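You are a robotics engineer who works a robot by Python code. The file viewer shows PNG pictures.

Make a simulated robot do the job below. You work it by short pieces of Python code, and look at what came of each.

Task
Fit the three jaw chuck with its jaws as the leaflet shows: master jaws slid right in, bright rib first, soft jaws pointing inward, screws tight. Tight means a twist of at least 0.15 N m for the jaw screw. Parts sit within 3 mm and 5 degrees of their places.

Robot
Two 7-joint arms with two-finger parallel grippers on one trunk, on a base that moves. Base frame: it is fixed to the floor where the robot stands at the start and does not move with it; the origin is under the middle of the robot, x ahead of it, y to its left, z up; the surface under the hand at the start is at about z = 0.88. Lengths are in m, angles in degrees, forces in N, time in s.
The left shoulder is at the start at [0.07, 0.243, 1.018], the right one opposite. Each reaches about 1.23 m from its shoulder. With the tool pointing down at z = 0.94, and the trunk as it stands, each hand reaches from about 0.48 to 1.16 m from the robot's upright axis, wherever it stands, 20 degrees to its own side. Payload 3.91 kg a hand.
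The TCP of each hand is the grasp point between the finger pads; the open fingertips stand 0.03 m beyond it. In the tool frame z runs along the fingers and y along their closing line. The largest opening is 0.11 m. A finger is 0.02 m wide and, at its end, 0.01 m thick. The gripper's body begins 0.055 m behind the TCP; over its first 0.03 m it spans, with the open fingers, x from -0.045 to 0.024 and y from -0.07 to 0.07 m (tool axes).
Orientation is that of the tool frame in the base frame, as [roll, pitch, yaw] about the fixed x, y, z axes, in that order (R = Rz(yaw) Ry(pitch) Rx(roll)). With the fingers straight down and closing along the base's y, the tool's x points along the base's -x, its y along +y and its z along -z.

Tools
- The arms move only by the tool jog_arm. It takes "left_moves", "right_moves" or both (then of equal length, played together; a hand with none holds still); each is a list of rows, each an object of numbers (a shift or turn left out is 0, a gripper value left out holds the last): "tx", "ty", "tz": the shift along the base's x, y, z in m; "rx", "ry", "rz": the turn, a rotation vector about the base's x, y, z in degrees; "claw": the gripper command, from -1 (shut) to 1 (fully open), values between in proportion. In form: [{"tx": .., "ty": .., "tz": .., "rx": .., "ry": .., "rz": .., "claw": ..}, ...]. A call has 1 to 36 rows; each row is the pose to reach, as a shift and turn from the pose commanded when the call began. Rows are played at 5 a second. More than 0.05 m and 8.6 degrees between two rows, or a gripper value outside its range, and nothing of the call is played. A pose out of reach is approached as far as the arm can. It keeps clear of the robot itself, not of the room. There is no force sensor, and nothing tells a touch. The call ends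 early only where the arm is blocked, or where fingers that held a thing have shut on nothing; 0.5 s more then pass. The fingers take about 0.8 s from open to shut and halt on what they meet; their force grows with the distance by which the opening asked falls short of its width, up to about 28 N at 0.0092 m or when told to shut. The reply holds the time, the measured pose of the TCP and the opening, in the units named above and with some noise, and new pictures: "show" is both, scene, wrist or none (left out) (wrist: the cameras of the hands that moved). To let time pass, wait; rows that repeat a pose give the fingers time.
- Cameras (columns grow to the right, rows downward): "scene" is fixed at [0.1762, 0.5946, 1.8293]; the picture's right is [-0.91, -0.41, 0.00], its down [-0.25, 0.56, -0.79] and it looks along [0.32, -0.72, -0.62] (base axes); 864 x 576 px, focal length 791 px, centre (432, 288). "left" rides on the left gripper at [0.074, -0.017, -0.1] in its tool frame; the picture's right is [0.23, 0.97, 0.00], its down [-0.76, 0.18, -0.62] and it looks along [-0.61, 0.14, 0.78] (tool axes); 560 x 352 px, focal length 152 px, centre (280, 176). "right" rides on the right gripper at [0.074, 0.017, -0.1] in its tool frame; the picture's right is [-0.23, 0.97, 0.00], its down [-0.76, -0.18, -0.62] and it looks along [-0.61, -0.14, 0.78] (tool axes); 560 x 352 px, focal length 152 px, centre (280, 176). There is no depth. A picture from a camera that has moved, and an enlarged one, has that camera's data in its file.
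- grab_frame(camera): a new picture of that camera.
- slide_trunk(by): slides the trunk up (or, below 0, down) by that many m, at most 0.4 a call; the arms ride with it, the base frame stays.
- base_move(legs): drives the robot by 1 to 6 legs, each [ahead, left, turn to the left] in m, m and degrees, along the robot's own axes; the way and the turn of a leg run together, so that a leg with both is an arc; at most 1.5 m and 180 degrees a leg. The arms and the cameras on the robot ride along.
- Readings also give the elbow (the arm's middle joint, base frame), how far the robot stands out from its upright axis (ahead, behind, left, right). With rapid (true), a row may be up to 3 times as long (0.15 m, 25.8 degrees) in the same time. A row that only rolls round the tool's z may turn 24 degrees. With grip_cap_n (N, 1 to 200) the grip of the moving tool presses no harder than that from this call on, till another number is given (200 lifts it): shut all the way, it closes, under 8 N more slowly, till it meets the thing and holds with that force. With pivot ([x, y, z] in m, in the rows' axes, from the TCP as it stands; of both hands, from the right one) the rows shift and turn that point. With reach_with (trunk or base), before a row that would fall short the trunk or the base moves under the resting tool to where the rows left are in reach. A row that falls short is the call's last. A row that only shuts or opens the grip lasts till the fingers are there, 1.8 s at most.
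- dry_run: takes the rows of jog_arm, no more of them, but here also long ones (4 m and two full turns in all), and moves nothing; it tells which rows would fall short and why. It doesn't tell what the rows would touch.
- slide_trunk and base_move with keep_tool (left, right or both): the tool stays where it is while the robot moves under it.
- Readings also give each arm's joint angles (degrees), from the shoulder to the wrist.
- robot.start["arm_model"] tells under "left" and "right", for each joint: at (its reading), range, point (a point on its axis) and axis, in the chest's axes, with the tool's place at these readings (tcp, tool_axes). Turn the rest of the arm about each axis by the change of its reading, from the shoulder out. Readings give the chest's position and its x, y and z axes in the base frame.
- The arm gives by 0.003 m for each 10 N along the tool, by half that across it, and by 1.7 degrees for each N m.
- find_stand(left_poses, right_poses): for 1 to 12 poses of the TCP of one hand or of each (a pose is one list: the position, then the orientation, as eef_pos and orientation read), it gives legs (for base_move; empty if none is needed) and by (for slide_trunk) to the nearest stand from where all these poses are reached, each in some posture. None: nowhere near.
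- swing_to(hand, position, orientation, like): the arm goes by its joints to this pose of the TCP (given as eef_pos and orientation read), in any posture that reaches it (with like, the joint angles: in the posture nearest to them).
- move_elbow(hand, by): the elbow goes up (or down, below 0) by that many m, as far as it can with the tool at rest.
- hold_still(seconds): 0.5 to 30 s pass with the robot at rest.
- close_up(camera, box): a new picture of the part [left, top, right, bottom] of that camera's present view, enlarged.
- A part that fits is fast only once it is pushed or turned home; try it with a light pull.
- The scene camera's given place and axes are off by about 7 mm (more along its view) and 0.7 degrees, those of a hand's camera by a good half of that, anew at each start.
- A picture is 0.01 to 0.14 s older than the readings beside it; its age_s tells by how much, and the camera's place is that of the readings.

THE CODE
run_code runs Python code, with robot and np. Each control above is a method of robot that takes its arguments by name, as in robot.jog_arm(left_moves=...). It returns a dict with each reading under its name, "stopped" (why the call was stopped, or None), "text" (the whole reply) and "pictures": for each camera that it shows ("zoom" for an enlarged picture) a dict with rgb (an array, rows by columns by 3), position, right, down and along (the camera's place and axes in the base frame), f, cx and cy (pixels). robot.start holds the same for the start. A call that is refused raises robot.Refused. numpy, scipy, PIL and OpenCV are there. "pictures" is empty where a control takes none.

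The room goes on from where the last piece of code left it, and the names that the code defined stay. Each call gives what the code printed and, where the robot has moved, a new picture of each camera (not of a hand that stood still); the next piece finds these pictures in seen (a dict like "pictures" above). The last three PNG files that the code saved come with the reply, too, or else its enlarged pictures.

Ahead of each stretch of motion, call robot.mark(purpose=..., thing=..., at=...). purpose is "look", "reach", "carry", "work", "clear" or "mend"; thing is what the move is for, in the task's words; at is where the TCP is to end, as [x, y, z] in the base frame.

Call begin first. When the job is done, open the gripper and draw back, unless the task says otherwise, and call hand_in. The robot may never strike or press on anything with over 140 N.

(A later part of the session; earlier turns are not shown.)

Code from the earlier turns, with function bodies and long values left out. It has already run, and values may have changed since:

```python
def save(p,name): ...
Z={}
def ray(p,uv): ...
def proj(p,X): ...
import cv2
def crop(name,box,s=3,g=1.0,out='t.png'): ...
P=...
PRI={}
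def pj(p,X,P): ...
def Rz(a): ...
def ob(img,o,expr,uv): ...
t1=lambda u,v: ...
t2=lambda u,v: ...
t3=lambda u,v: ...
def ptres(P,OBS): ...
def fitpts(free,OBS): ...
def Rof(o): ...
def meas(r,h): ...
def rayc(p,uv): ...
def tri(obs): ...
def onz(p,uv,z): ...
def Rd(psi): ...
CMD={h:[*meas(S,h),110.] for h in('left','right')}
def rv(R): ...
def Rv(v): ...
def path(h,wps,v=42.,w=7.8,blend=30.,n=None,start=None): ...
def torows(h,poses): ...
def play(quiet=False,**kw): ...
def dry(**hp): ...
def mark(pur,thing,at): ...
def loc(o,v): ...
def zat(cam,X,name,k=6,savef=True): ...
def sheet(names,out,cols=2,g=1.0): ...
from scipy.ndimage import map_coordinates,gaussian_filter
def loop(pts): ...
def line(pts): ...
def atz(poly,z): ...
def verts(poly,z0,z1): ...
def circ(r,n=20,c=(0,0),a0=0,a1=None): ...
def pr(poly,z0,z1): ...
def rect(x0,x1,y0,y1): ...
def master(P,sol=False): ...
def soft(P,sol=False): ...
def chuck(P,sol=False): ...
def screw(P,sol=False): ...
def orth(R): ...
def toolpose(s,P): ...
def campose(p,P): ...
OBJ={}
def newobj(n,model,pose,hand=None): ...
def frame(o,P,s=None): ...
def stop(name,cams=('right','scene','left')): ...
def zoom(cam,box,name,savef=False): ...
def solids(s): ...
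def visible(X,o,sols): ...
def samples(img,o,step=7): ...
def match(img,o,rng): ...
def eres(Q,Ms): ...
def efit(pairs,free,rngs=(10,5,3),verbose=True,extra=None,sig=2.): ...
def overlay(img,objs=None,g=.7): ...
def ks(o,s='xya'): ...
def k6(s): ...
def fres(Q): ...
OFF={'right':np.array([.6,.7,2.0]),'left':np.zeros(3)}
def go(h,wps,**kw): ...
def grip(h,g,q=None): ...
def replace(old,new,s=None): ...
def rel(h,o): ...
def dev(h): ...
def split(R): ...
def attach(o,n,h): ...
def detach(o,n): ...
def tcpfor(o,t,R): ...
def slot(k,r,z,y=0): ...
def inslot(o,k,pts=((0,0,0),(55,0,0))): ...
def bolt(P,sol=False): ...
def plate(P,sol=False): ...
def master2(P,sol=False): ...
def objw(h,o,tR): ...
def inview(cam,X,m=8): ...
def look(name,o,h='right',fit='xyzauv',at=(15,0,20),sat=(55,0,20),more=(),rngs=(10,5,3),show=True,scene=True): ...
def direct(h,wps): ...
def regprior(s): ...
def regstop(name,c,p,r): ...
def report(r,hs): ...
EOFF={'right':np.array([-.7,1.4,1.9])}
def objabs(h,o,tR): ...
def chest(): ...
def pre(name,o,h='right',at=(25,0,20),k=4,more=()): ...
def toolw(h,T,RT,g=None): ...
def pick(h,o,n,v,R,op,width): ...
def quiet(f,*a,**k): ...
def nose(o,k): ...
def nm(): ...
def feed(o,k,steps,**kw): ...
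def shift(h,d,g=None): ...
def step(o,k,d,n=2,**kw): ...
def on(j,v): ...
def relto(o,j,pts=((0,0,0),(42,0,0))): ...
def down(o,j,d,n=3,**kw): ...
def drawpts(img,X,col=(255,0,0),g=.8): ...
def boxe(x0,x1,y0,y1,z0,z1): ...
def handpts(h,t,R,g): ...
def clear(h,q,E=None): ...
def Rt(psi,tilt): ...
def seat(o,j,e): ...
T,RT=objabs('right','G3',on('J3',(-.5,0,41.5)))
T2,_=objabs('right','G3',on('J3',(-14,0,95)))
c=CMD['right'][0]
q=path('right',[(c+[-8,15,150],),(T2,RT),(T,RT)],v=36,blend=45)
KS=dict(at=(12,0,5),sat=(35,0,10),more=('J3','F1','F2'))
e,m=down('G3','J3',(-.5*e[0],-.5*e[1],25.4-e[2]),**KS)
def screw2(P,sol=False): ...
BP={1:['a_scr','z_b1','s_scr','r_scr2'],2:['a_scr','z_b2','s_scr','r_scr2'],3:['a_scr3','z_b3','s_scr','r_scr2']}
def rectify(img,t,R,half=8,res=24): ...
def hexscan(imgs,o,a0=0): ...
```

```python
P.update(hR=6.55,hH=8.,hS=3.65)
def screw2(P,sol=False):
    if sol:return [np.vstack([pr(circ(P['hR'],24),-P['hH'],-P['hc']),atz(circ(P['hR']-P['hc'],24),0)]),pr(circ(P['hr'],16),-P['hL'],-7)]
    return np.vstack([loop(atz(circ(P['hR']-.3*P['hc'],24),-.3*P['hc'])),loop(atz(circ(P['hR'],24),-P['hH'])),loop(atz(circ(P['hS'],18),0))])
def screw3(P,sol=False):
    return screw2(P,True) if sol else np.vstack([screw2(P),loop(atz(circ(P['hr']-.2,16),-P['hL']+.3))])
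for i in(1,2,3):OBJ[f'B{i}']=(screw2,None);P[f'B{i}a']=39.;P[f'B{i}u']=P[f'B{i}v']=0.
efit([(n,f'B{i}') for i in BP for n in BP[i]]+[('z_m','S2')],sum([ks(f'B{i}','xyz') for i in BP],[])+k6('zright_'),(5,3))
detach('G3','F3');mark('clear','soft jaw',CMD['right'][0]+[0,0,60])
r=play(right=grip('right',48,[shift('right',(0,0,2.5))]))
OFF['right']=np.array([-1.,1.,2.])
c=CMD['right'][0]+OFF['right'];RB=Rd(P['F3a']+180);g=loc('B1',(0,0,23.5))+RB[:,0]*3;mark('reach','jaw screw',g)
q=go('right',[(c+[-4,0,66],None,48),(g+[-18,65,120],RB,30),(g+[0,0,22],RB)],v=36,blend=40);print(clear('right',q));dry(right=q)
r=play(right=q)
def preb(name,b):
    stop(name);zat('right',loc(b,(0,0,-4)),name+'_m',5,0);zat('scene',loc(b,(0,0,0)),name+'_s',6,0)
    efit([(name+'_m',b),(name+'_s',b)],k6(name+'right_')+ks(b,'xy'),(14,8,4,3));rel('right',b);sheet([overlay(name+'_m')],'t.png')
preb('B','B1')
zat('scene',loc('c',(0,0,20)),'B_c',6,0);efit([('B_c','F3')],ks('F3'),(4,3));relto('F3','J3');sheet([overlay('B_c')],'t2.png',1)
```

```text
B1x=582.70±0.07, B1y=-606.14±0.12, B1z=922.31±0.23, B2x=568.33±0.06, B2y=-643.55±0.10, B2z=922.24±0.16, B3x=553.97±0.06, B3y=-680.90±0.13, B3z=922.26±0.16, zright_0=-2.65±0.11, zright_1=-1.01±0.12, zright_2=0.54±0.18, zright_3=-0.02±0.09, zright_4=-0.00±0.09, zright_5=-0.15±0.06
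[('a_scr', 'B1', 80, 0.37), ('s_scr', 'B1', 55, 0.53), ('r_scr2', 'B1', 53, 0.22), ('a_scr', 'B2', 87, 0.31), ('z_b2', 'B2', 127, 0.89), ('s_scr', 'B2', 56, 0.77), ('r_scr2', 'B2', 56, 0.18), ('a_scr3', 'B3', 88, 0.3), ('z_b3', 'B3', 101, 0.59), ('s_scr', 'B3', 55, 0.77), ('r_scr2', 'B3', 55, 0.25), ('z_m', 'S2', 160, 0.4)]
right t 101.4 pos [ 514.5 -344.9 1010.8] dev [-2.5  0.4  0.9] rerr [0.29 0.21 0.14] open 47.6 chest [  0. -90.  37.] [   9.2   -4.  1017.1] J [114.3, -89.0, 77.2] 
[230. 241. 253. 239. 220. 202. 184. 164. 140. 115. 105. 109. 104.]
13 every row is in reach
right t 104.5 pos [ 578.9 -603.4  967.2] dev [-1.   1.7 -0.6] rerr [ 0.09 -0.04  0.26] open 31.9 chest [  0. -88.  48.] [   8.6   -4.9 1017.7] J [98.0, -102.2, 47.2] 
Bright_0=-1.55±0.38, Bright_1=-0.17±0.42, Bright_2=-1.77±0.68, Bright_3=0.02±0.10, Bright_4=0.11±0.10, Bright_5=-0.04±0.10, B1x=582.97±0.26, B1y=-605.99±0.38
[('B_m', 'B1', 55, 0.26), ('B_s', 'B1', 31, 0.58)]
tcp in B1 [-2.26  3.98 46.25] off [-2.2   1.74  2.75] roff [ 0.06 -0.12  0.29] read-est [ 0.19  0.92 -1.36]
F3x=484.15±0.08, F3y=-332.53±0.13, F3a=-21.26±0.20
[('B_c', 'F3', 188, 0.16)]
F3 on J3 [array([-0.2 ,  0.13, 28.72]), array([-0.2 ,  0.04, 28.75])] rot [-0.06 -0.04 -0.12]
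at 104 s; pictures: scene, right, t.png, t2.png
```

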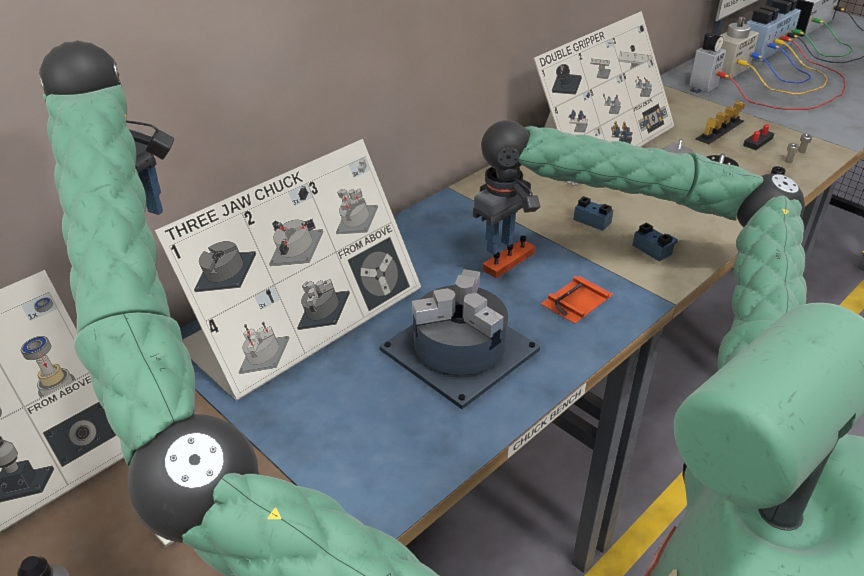

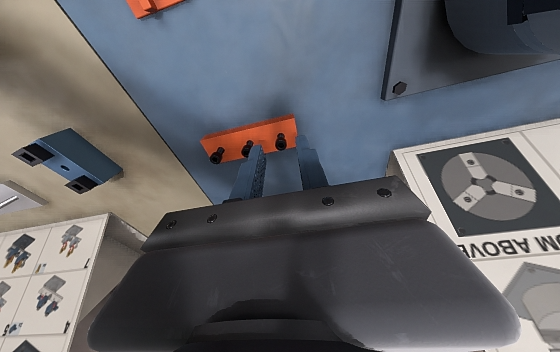

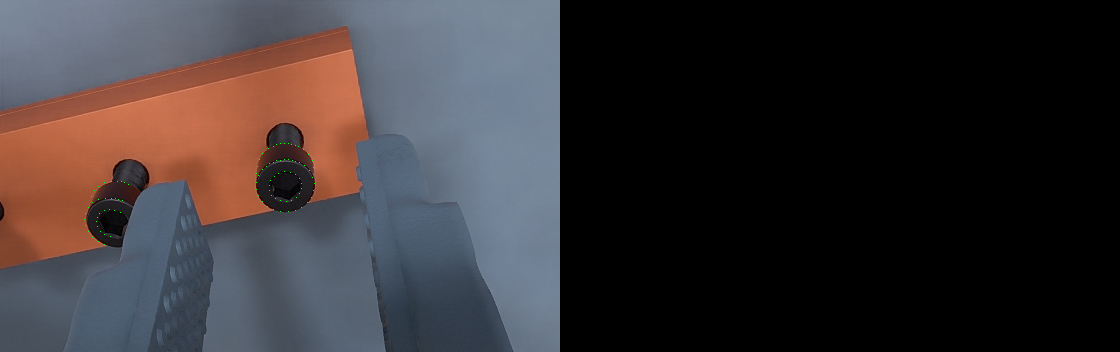

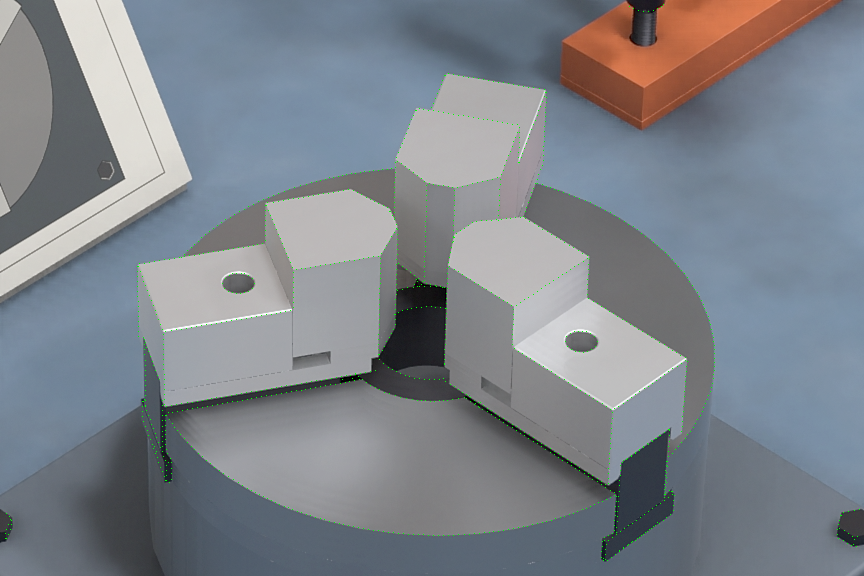

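```python
def pickb(b,n,RB,dx):
    pick('right',b,n,Rz(-P[b+'a'])@(RB[:,0]*dx+[0,0,23.]),RB,26,13);OBJ[n]=(screw3,'right')
def carryb(n,f,RB,hz=72.5):
    c=CMD['right'][0];ti=np.array([P[n+k] for k in'xyz']);T=loc(f,(25,0,hz))-RB@ti-EOFF['right']
    mark('carry','jaw screw',T-[0,0,29])
    q=path('right',[(c+[0,0,50],),(c+[0,0,150]+(T-c)*[.15,.15,0],),(T+[0,0,34],RB),(T,RB)],v=32,blend=40);print(clear('right',q));dry(right=q)
    return play(right=q)
pickb('B1','D1',RB,3)
EOFF['right']=np.array([-1.,2.,2.3])
r=carryb('D1','F3',RB)
def lookb(name,o,f,fit='xyzuv',rngs=(10,5,3),h='right',scene=True,extra=[]):
    stop(name);ims=[name+'_m',name+'_n'];zat(h,loc(f,(22,0,20)),ims[0],3.2,0);zat(h,loc(o,(0,0,-20)),ims[1],6,0)
    E=[(i,x) for i in ims for x in(o,'c','C0','F1','F2','F3')]
    for j,(a,b) in enumerate([(1,1),(1,-1),(-1,1),(-1,-1)]):
        X=loc('c',(89*a,89*b,-67))
        if inview(h,X):n=f'{name}_b{j}';zat(h,X,n,5,0);E+=[(n,'C0'),(n,'c')]
    zat('scene',loc(o,(0,0,-30)),name+'_s',6,0)
    if scene:E.append((name+'_s',o))
    for k in fit:PRI[o+k]=(P[o+k],dict(x=1,y=.3,z=1,u=.4,v=1.5)[k])
    efit(E,k6(name+h+'_')+ks(o,fit)+extra,rngs)
    sheet([overlay(i) for i in ims],'t.png');sheet([overlay(name+'_s')],'t2.png',1);return E
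def screw3(P,sol=False):
    return screw2(P,True) if sol else np.vstack([screw2(P),loop(atz(circ(P['hr']-.2,16),-P['hL']+.3))])
E=lookb('C','D1','F3',extra=['hL'])
def tipon(o,f):
    a,B=frame(f,P);v=[B.T@(loc(o,(0,0,z))-a)-[25,0,26.8] for z in(0,-P['hL'])];print(o,'head',v[0].round(2),'tip',v[1].round(2),'hex',round(split(frame(o,P)[1])[0]%60,1));return v[1]
tipon('D1','F3');rel('right','F3')
```

```text
right t 106.2 pos [ 581.8 -604.6  943.6] dev [ 0.4  1.  -1. ] rerr [ 0.31 -0.01  0.15] open 24.7 chest [  0. -88.  48.] [   8.5   -4.9 1017.6] J [96.8, -100.3, 47.5] 
right t 107.0 pos [ 581.5 -604.8  943.7] dev [ 0.1  0.8 -0.9] rerr [-0.07 -0.18  0.05] open 11.5 chest [  0. -88.  48.] [   8.5   -4.9 1017.7] J [96.4, -100.4, 47.5] 
Traceback (most recent call last):
  File "code56", line 8, in <module>
    pickb('B1','D1',RB,3)
    ~~~~~^^^^^^^^^^^^^^^^
  File "code56", line 2, in pickb
    pick('right',b,n,Rz(-P[b+'a'])@(RB[:,0]*dx+[0,0,23.]),RB,26,13);OBJ[n]=(screw3,'right')
    ~~~~^^^^^^^^^^^^^^^^^^^^^^^^^^^^^^^^^^^^^^^^^^^^^^^^^^^^^^^^^^^
  File "code32", line 7, in pick
    r=play(**{h:grip(h,0)});assert abs(r[h+'_opening']*1000-width)<1.5
                                   ^^^^^^^^^^^^^^^^^^^^^^^^^^^^^^^^^^^
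AssertionError
at 107 s; pictures: scene, right
```

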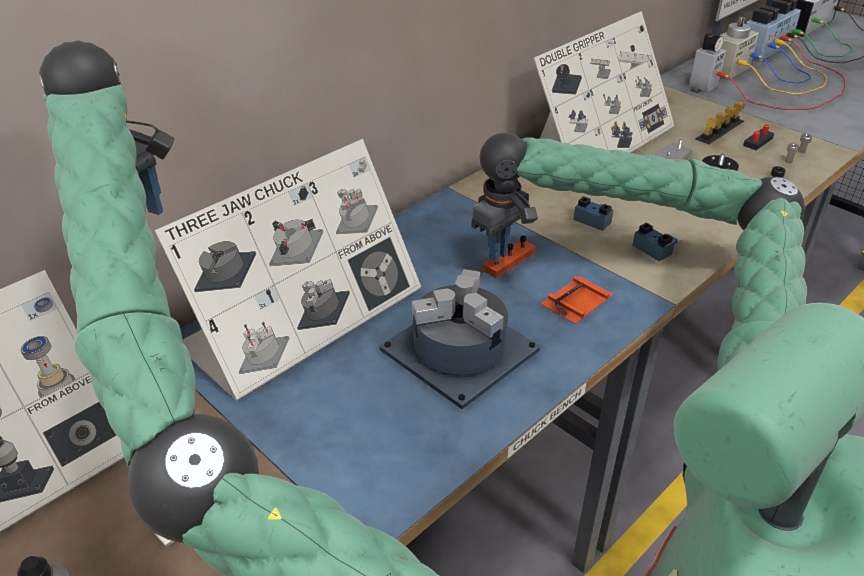

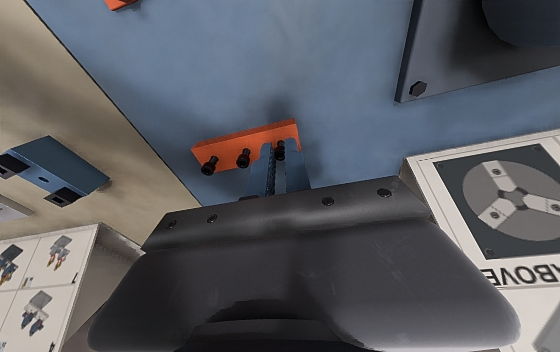

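```python
stop('B2');zat('right',loc('B1',(0,0,-8)),'B2_m',6,0);zat('scene',loc('B1',(0,0,0)),'B2_s',6,0);zat('right',loc('c',(-89,89,-68)),'B2_b',6,0);zat('right',loc('B2',(0,0,-8)),'B2_n',6,0)
efit([('B2_b','C0'),('B2_n','B2')],k6('B2right_'),(10,5,3));rel('right','B1')
sheet([overlay('B2_m',g=.5),overlay('B2_n')],'t.png');sheet([overlay('B2_s')],'t2.png',1)
```

```text
B2right_0=-0.39±0.11, B2right_1=0.51±0.15, B2right_2=-0.44±0.16, B2right_3=0.02±0.09, B2right_4=0.04±0.10, B2right_5=0.03±0.05
[('B2_b', 'C0', 72, 0.36), ('B2_n', 'B2', 47, 0.32)]
tcp in B1 [-1.83  2.12 22.12] off [-2.16  1.15  1.87] roff [-0.12 -0.2   0.05] read-est [ 1.29  0.69 -0.73]
at 107 s; pictures: t.png, t2.png
```

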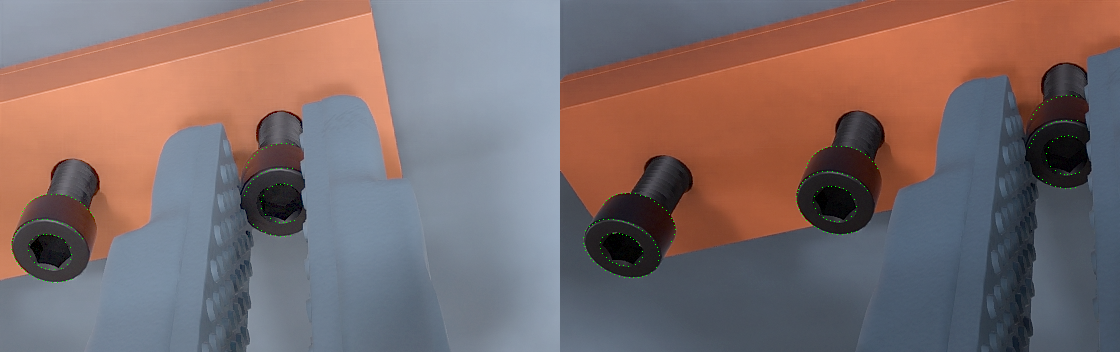

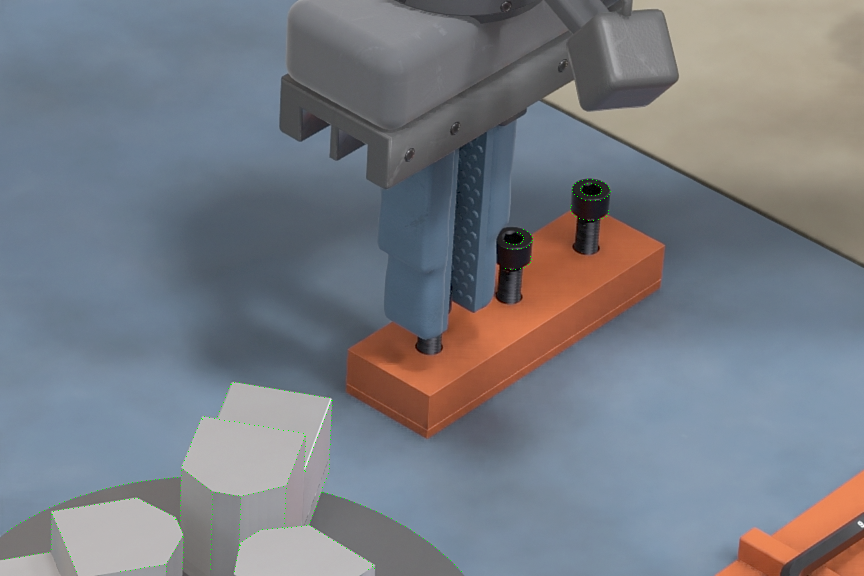

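```python
def pickb(b,n,RB,dx):
    pick('right',b,n,Rz(-P[b+'a'])@(RB[:,0]*dx+[0,0,22.7]),RB,26,12);OBJ[n]=(screw3,'right')
def shank(P,o):
    a=np.arange(0,360,15.);return verts(circ(P['hr'],24),-P['hL']+1,-9)
def screw3(P,sol=False):
    return screw2(P,True) if sol else np.vstack([screw2(P),loop(atz(circ(P['hr']-.2,16),-P['hL']+.3))])
attach('B1','D1','right');OBJ['D1']=(screw3,'right')
EOFF['right']=np.array([-1.,2.,2.3])
r=carryb('D1','F3',RB)
def lookb(name,o,f,fit='xyzuv',rngs=(10,5,3),h='right',scene=True,extra=[]):
    stop(name);ims=[name+'_m',name+'_n'];zat(h,loc(f,(22,0,20)),ims[0],3.2,0);zat(h,loc(o,(0,0,-20)),ims[1],6,0)
    E=[(i,x) for i in ims for x in(o,'c','C0','F1','F2','F3')]
    for j,(a,b) in enumerate([(1,1),(1,-1),(-1,1),(-1,-1)]):
        X=loc('c',(89*a,89*b,-67))
        if inview(h,X):n=f'{name}_b{j}';zat(h,X,n,5,0);E+=[(n,'C0'),(n,'c')]
    zat('scene',loc(o,(0,0,-30)),name+'_s',6,0)
    if scene:E.append((name+'_s',o))
    for k in fit:PRI[o+k]=(P[o+k],dict(x=1,y=.3,z=1,u=1.,v=1.)[k])
    efit(E,k6(name+h+'_')+ks(o,fit)+extra,rngs)
    sheet([overlay(i) for i in ims],'t.png');sheet([overlay(name+'_s')],'t2.png',1);return E
E=lookb('C','D1','F3',extra=['hL'])
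def tipon(o,f):
    a,B=frame(f,P);v=[B.T@(loc(o,(0,0,z))-a)-[25,0,26.8] for z in(0,-P['hL'])];print(o,'head',v[0].round(2),'tip',v[1].round(2),'hex',round(split(frame(o,P)[1])[0]%60,1));return v[1]
tipon('D1','F3');rel('right','F3')
```

```text
[ 95. 103. 111. 109. 127. 148. 169. 186. 202. 218. 234. 250. 266. 275. 266. 264.]
16 every row is in reach
right t 110.8 pos [ 505.  -342.7 1065.7] dev [ 0.3 -0.6  0.6] rerr [ 0.02  0.32 -0.24] open 11.5 chest [  2. -89.  35.] [   9.4   -3.3 1019. ] J [119.7, -93.1, 77.7] 
Cright_0=0.56±0.13, Cright_1=1.70±0.12, Cright_2=0.12±0.18, Cright_3=0.03±0.05, Cright_4=0.12±0.06, Cright_5=-0.02±0.04, D1x=-2.54±0.36, D1y=0.30±0.19, D1z=21.94±0.63, D1u=-0.05±0.67, D1v=-0.09±0.41, hL=37.55±0.70
[('C_m', 'D1', 35, 0.26), ('C_m', 'c', 92, 0.08), ('C_m', 'C0', 29, 0.08), ('C_m', 'F1', 8, 0.35), ('C_m', 'F2', 53, 0.11), ('C_m', 'F3', 72, 0.38), ('C_n', 'D1', 35, 0.45), ('C_n', 'c', 58, 0.15), ('C_n', 'F1', 3, 0.05), ('C_n', 'F2', 30, 0.14), ('C_n', 'F3', 78, 1.0), ('C_b0', 'C0', 29, 0.07), ('C_b0', 'c', 43, 0.26), ('C_b1', 'C0', 36, 0.1), ('C_b1', 'c', 25, 0.27), ('C_s', 'D1', 8, 0.62)]
D1 head [ 0.    0.03 46.93] tip [-0.13  0.06  9.38] hex 39.0
tcp in F3 [22.57 -0.25 95.69] off [-0.63  2.25  3.36] roff [ 0.02  0.25 -0.24] read-est [-0.06 -1.87 -0.78]
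at 111 s; pictures: scene, right, t.png, t2.png
```

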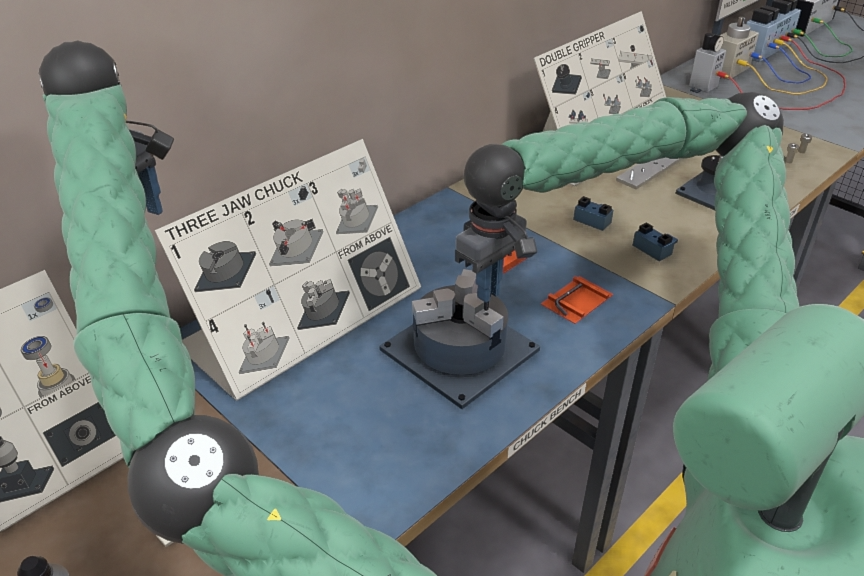

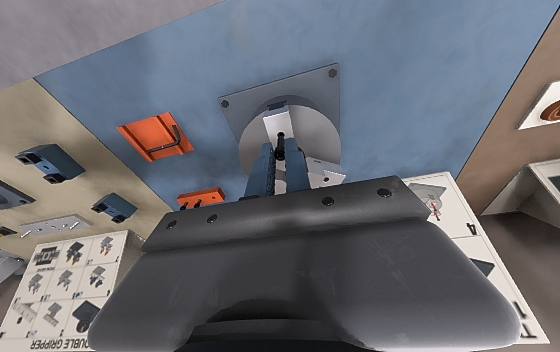

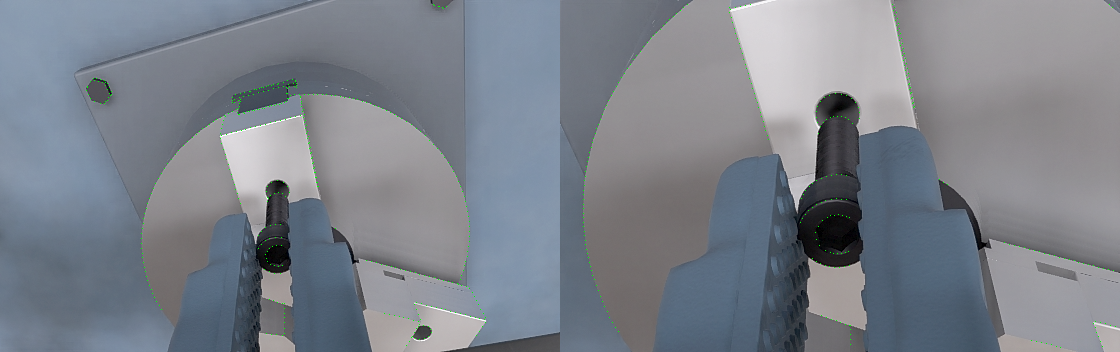

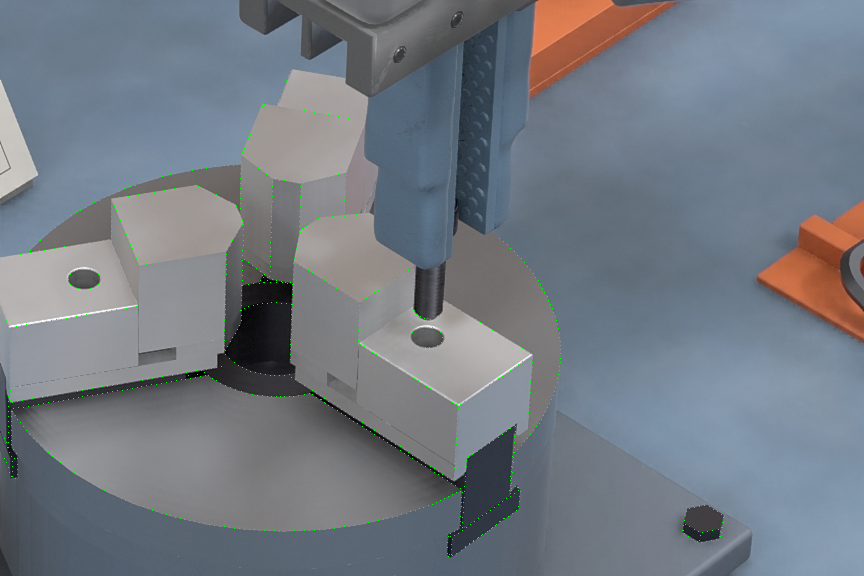

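```python
P['hL']=38.
def downb(o,f,d,n=3,**kw):
    B=Rz(P[f+'a']);e0=quiet(tipon,o,f);d=np.array(d,float);u=np.arange(1,n+1)/n;fz=u*u*(3-2*u);fx=np.minimum(1,u*2.4)
    play(right=[shift('right',B@(d*[a,a,b])) for a,b in zip(fx,fz)])
    quiet(lookb,nm(),o,f,**kw);e=tipon(o,f);print('  miss',(e-e0-d).round(2),[round(P[o+k],2) for k in'xyzuv']);return e,e-e0-d
OBJ['D1']=(screw2,'right')
e,m=downb('D1','F3',(0,0,-12.5),fit='',scene=False)
assert m[2]<1.5
e,m=downb('D1','F3',(-.5*e[0],-.5*e[1],-23.5-e[2]),n=4,fit='',scene=False)
```

```text
right t 111.9 pos [ 504.7 -342.  1052.1] dev [ 0.   0.1 -0.5] rerr [ 0.02  0.32 -0.24] open 11.5 chest [  0. -89.  37.] [   9.4   -3.5 1019. ] J [118.6, -92.1, 77.9] 
D1 head [ 0.29  0.04 33.58] tip [ 0.16  0.05 -4.42] hex 39.0
  miss [ 0.29 -0.01 -0.86] [-2.54, 0.3, 21.94, -0.05, -0.09]
right t 113.0 pos [ 505.  -341.4 1034.9] dev [0.4 0.7 1.4] rerr [-0.11  0.26 -0.24] open 11.5 chest [  1. -90.  36.] [   9.4   -3.4 1019. ] J [116.9, -90.7, 78.2] 
D1 head [-0.26  0.36 15.03] tip [ -0.23   0.27 -22.97] hex 38.9
  miss [-0.31  0.25  0.53] [-2.54, 0.3, 21.94, -0.05, -0.09]
at 113 s; pictures: scene, right, t.png, t2.png
```

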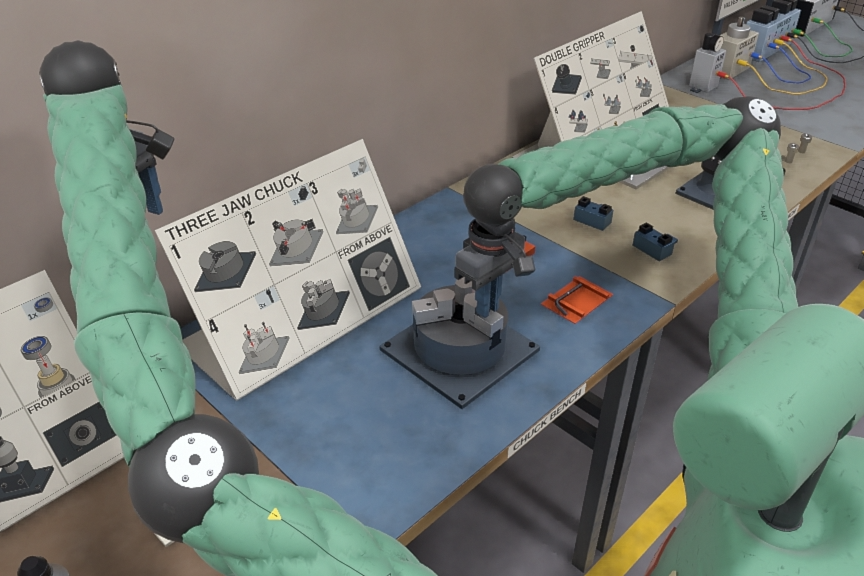

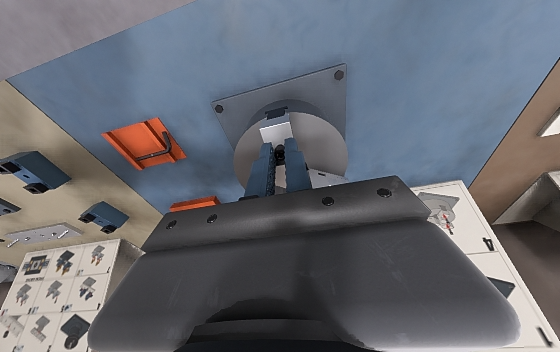

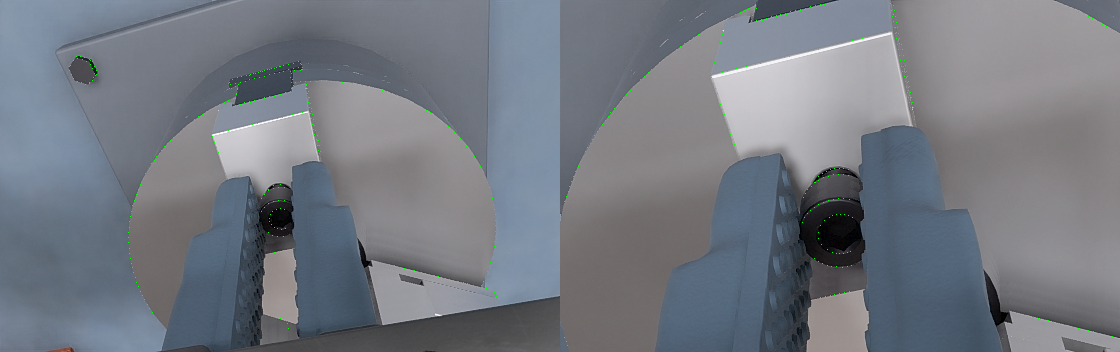

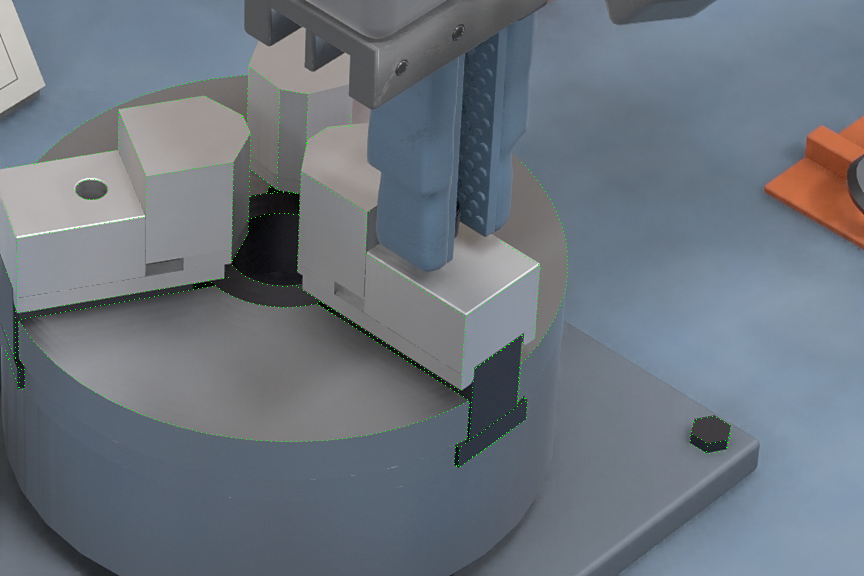

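```python
e,m=downb('D1','F3',(.1,-.15,-3),n=2,fit='',scene=False)
```

```text
right t 113.6 pos [ 505.1 -341.4 1034.8] dev [0.5 0.9 4.3] rerr [-0.02  0.22 -0.24] open 11.5 chest [  0. -82.  33.] [   8.8   -3.8 1017.9] J [116.8, -90.6, 78.1] 
D1 head [-0.24  0.38 14.97] tip [ -0.23   0.34 -23.03] hex 39.0
  miss [-0.09  0.22  2.94] [-2.54, 0.3, 21.94, -0.05, -0.09]
at 114 s; pictures: scene, t.png, t2.png
```

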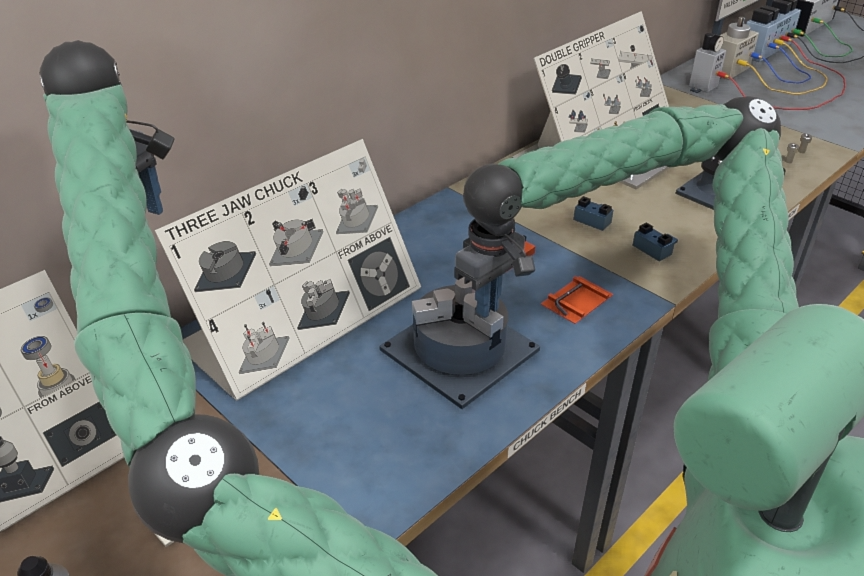

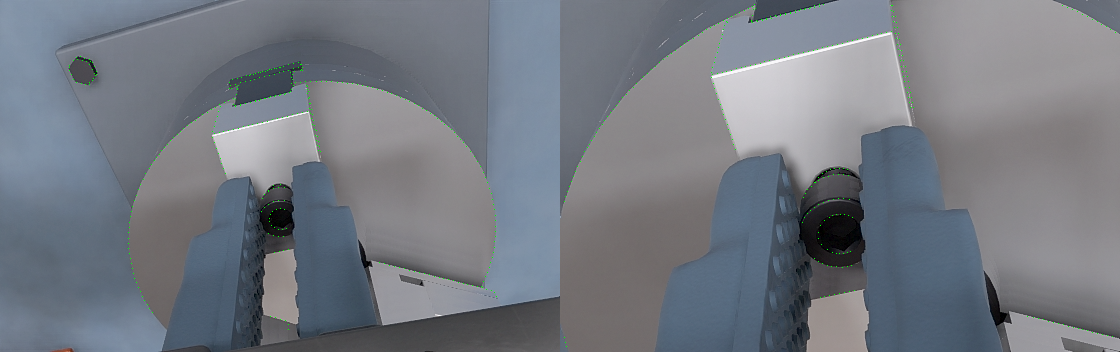

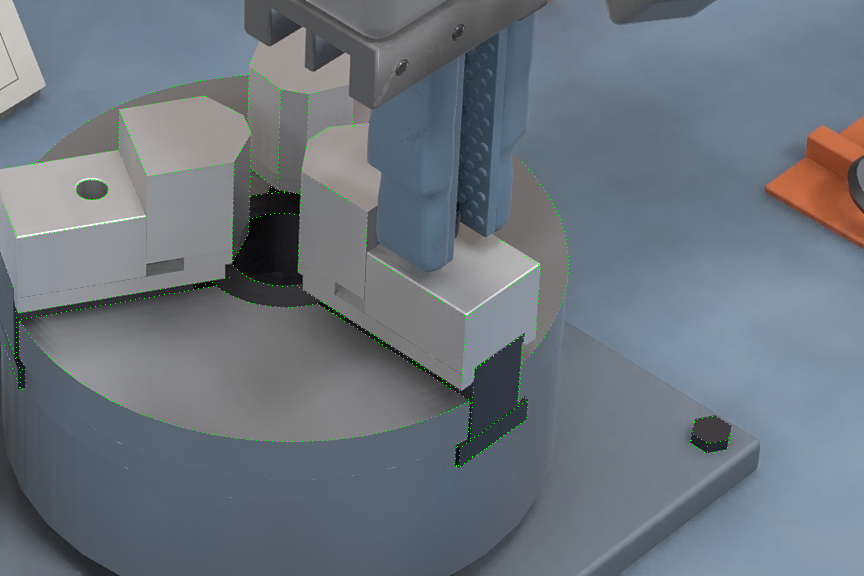

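```python
def nextb(o,k,up,b,RB,dx):
    detach(o,k);OBJ[k]=(screw2,None);mark('clear','jaw screw',CMD['right'][0]+[0,0,40])
    play(right=grip('right',28,[shift('right',(0,0,up))] if up else None))
    c=CMD['right'][0]+OFF['right'];g=loc(b,(0,0,23))+RB[:,0]*dx;mark('reach','jaw screw',g)
    q=go('right',[(c+[0,0,42],None,30),(g+[0,0,125]+(c-g)*[.22,.22,0],RB,30),(g+[0,0,22],RB)],v=36,blend=40);print(clear('right',q));dry(right=q)
    return play(right=q)
RB=Rd(P['F2a']);r=nextb('D1','K3',3,'B2',RB,-3)
preb('D','B2')
zat('scene',loc('c',(0,0,20)),'D_c',6,0);efit([('D_c','K3')],ks('K3','z'),(4,3));tipon('K3','F3');sheet([overlay('D_c')],'t2.png',1)
```

```text
right t 114.7 pos [ 504.6 -342.1 1033.5] dev [-0.   0.2 -0. ] rerr [ 0.02  0.32 -0.24] open 28.8 chest [  0. -89.  36.] [   9.1   -3.  1018.5] J [116.7, -91.1, 78.2] 
[251. 261. 254. 237. 221. 205. 189. 173. 158. 139. 136. 132. 131. 133. 136.]
15 every row is in reach
right t 118.1 pos [ 571.5 -639.5  966.7] dev [ 0.8  2.2 -0.5] rerr [ 0.02  0.14 -0.06] open 28.8 chest [  0. -86.  49.] [   8.6   -5.3 1017.4] J [95.8, -105.5, -16.5] 
Dright_0=-1.22±0.47, Dright_1=0.39±0.56, Dright_2=-0.63±0.70, Dright_3=-0.07±0.10, Dright_4=0.05±0.10, Dright_5=0.00±0.10, B2x=568.81±0.41, B2y=-643.87±0.56
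[('D_m', 'B2', 55, 0.24), ('D_s', 'B2', 13, 0.81)]
tcp in B2 [ 3.19  1.42 44.02] off [-1.28  1.91  1.02] roff [ 0.07  0.12 -0.06] read-est [1.11 1.26 0.43]
K3z=1012.65±0.18
[('D_c', 'K3', 53, 0.44)]
K3 head [-0.24  0.38 15.05] tip [ -0.23   0.34 -22.95] hex 39.0
at 118 s; pictures: scene, right, t.png, t2.png
```

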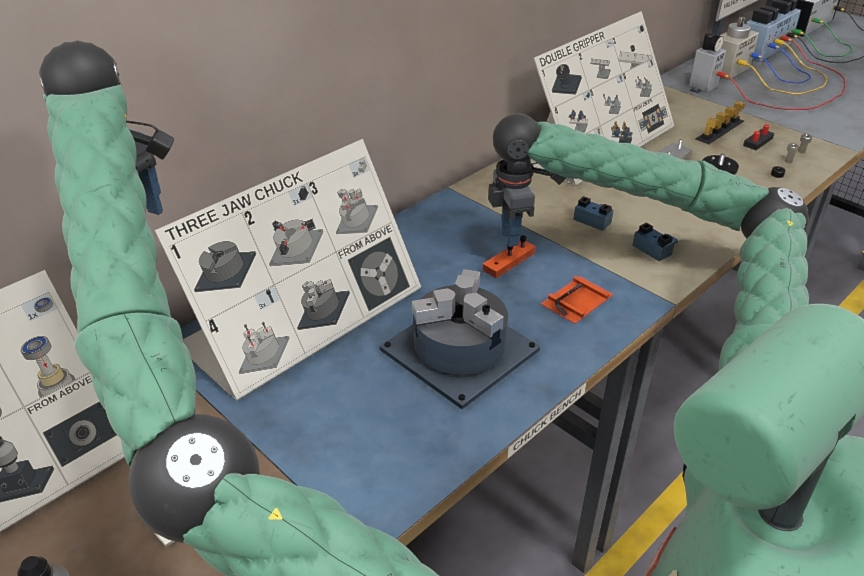

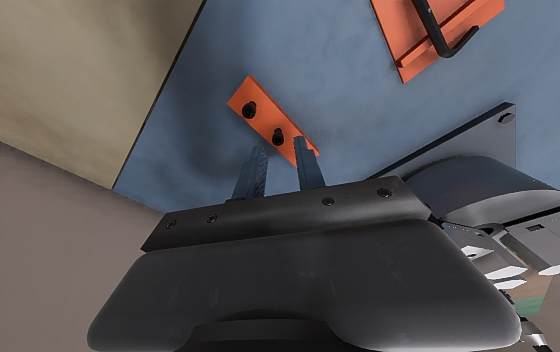

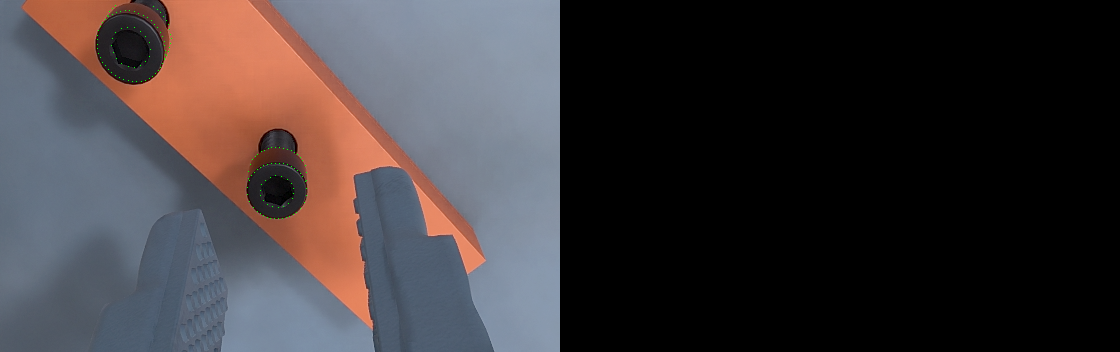

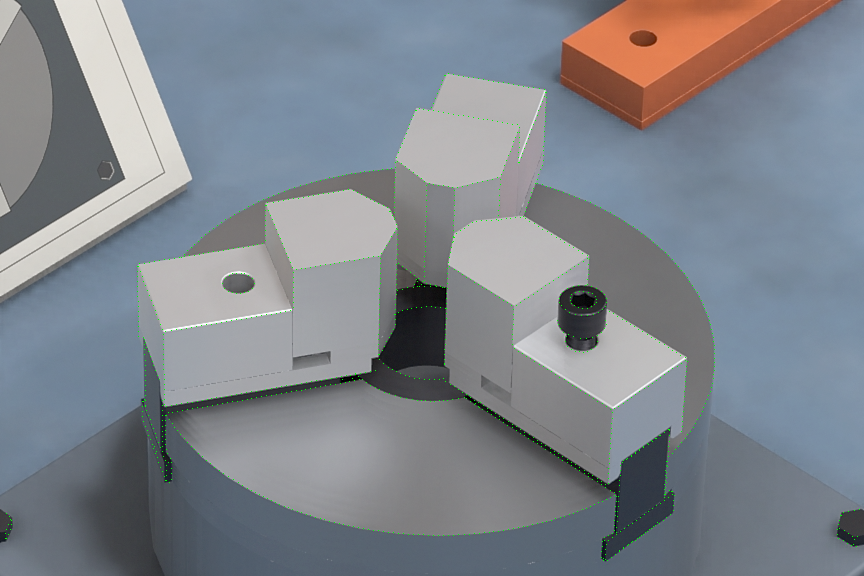

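```python
zoom('right',[370,0,510,88],'D_key')
pickb('B2','D2',RB,-3)
EOFF['right']=np.array([-.5,1.8,2.5])
r=carryb('D2','F2',RB,71)
E=lookb('E','D2','F2');e=tipon('D2','F2');rel('right','F2')
```

```text
right t 119.2 pos [ 571.9 -642.   945.3] dev [ 0.5  0.9 -0.6] rerr [ 0.16  0.32 -0.12] open 25.2 chest [  0. -87.  49.] [   8.6   -5.3 1017.4] J [94.5, -104.0, -16.8] 
right t 120.0 pos [ 571.8 -641.   945.1] dev [ 0.4  1.9 -0.8] rerr [-0.21  0.15 -0.12] open 11.6 chest [  0. -86.  49.] [   8.6   -5.3 1017.4] J [94.1, -104.1, -16.7] 
[137. 137. 135. 135. 143. 140. 133. 141. 148. 155. 162. 169. 176. 183. 185. 176. 173.]
17 every row is in reach
right t 123.9 pos [ 604.4 -323.8 1063.2] dev [ 0.5  1.1 -1. ] rerr [-0.28  0.03 -0.06] open 11.6 chest [  2. -96.  34.] [  10.1   -3.9 1017.4] J [117.6, -88.9, 13.4] 
Eright_0=0.08±0.11, Eright_1=-0.83±0.08, Eright_2=0.27±0.15, Eright_3=-0.09±0.06, Eright_4=0.00±0.05, Eright_5=0.05±0.05, D2x=2.72±0.22, D2y=0.01±0.13, D2z=22.87±0.39, D2u=-0.51±0.42, D2v=-1.01±0.40
[('E_m', 'D2', 42, 0.29), ('E_m', 'c', 107, 0.14), ('E_m', 'F1', 36, 0.32), ('E_m', 'F2', 124, 0.21), ('E_n', 'D2', 46, 0.41), ('E_n', 'c', 63, 0.18), ('E_n', 'F2', 116, 0.28), ('E_b1', 'C0', 40, 0.16), ('E_b1', 'c', 52, 0.12), ('E_s', 'D2', 8, 0.61)]
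D2 head [-0.12  0.18 43.08] tip [-0.68  0.67  5.08] hex 38.9
tcp in F2 [22.1   0.1  92.74] off [-0.51  1.66  1.54] roff [-0.29 -0.02 -0.06] read-est [ 0.02  0.44 -0.49]
at 124 s; pictures: scene, right, t.png, t2.png
```

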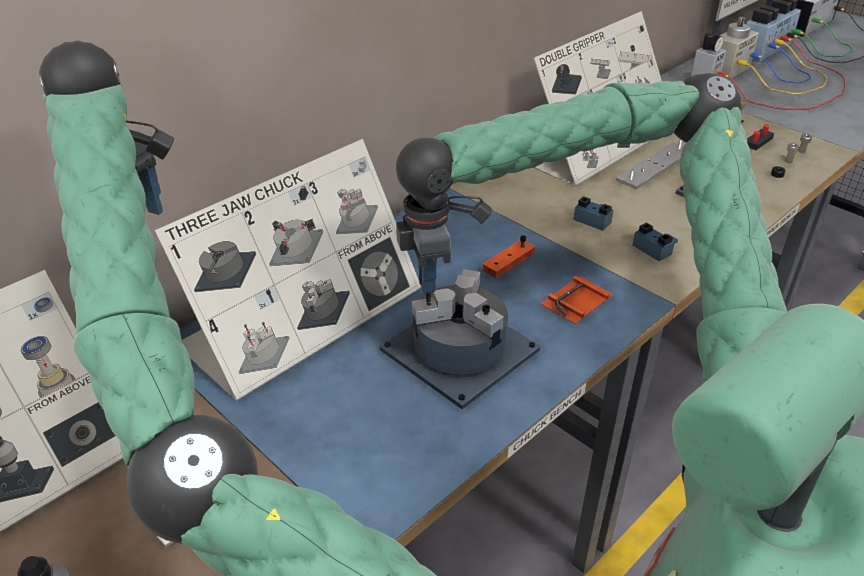

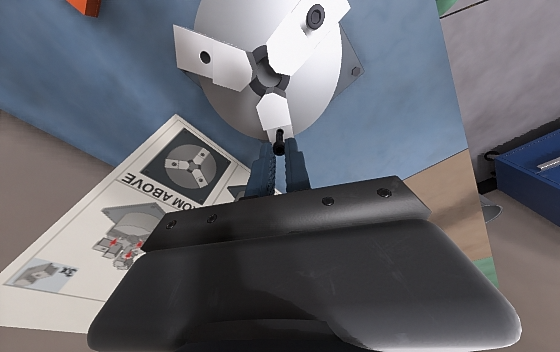

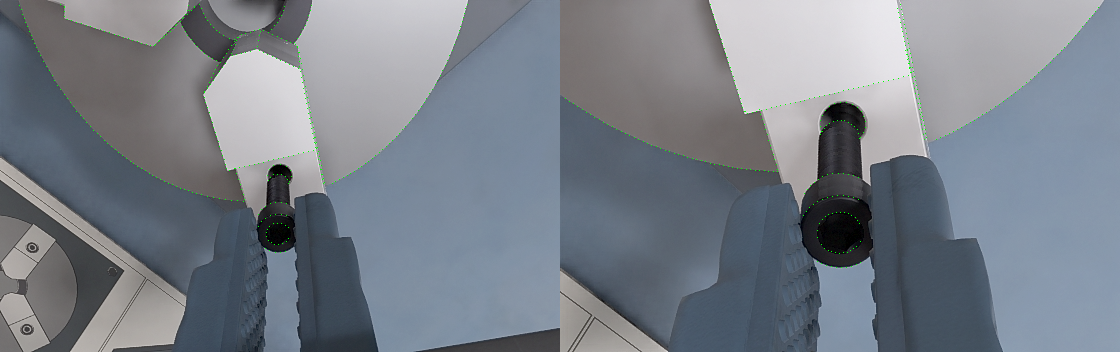

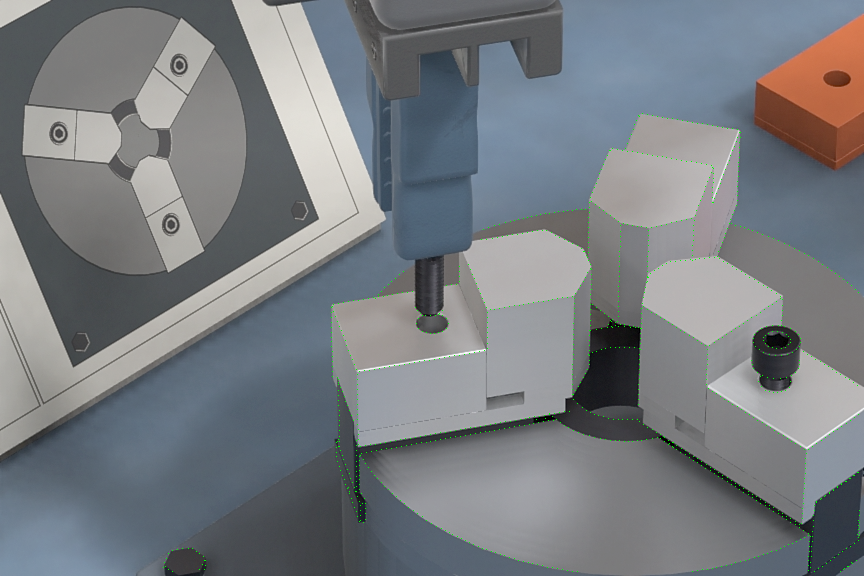

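```python
zat('right',loc('F1',(30,0,30)),'E_f1',4,0);zat('right',loc('K3',(0,0,0)),'E_k3',4,0)
efit([('E_f1','F1'),('z_c','F1'),('E_k3','F3'),('D_c','F3'),('E_k3','K3'),('D_c','K3')],ks('F1','xyza')+ks('F3','xyza')+ks('K3','xyz'),(4,3));relto('F1','J1');relto('F3','J3')
OBJ['D2']=(screw2,'right')
e,m=downb('D2','F2',(.7,-.5,-9),fit='',scene=False)
assert m[2]<1.5
e,m=downb('D2','F2',(.6*(.3-e[0]),-.6*e[1],-25-e[2]),n=4,fit='',scene=False)
```

```text
F1x=571.87±0.07, F1y=-440.34±0.07, F1z=971.08±0.13, F1a=98.80±0.09, F3x=484.20±0.06, F3y=-332.94±0.10, F3z=970.89±0.09, F3a=-21.15±0.13, K3x=507.53±0.08, K3y=-341.68±0.07, K3z=1012.22±0.16
[('E_f1', 'F1', 253, 0.31), ('z_c', 'F1', 160, 0.18), ('E_k3', 'F3', 131, 0.33), ('D_c', 'F3', 188, 0.23), ('E_k3', 'K3', 75, 0.64), ('D_c', 'K3', 53, 0.47)]
F1 on J1 [array([-0.02,  0.05, 29.03]), array([-0.02, -0.15, 28.93])] rot [ 0.06  0.13 -0.27]
F3 on J3 [array([-0.01, -0.24, 28.83]), array([-0.01, -0.24, 28.86])] rot [-0.06 -0.04 -0.01]
right t 125.4 pos [ 604.3 -324.4 1054.6] dev [ 1.3  0.6 -0.6] rerr [-0.28  0.03 -0.06] open 11.6 chest [  0. -96.  35.] [   9.9   -3.9 1016.2] J [116.9, -88.7, 13.7] 
D2 head [-0.07  0.51 33.63] tip [-0.63  1.01 -4.36] hex 38.9
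  miss [-0.65  0.84 -0.45] [2.72, 0.01, 22.87, -0.51, -1.01]
right t 126.5 pos [ 604.  -324.  1036.8] dev [1.8 0.8 2.3] rerr [-0.36 -0.03 -0.06] open 11.6 chest [ -1. -90.  35.] [   9.3   -4.6 1017.3] J [115.5, -87.2, 14.1] 
D2 head [ 0.66 -0.04 15.43] tip [  0.1    0.49 -22.56] hex 38.9
  miss [0.18 0.08 2.44] [2.72, 0.01, 22.87, -0.51, -1.01]
at 127 s; pictures: scene, right, t.png, t2.png
```

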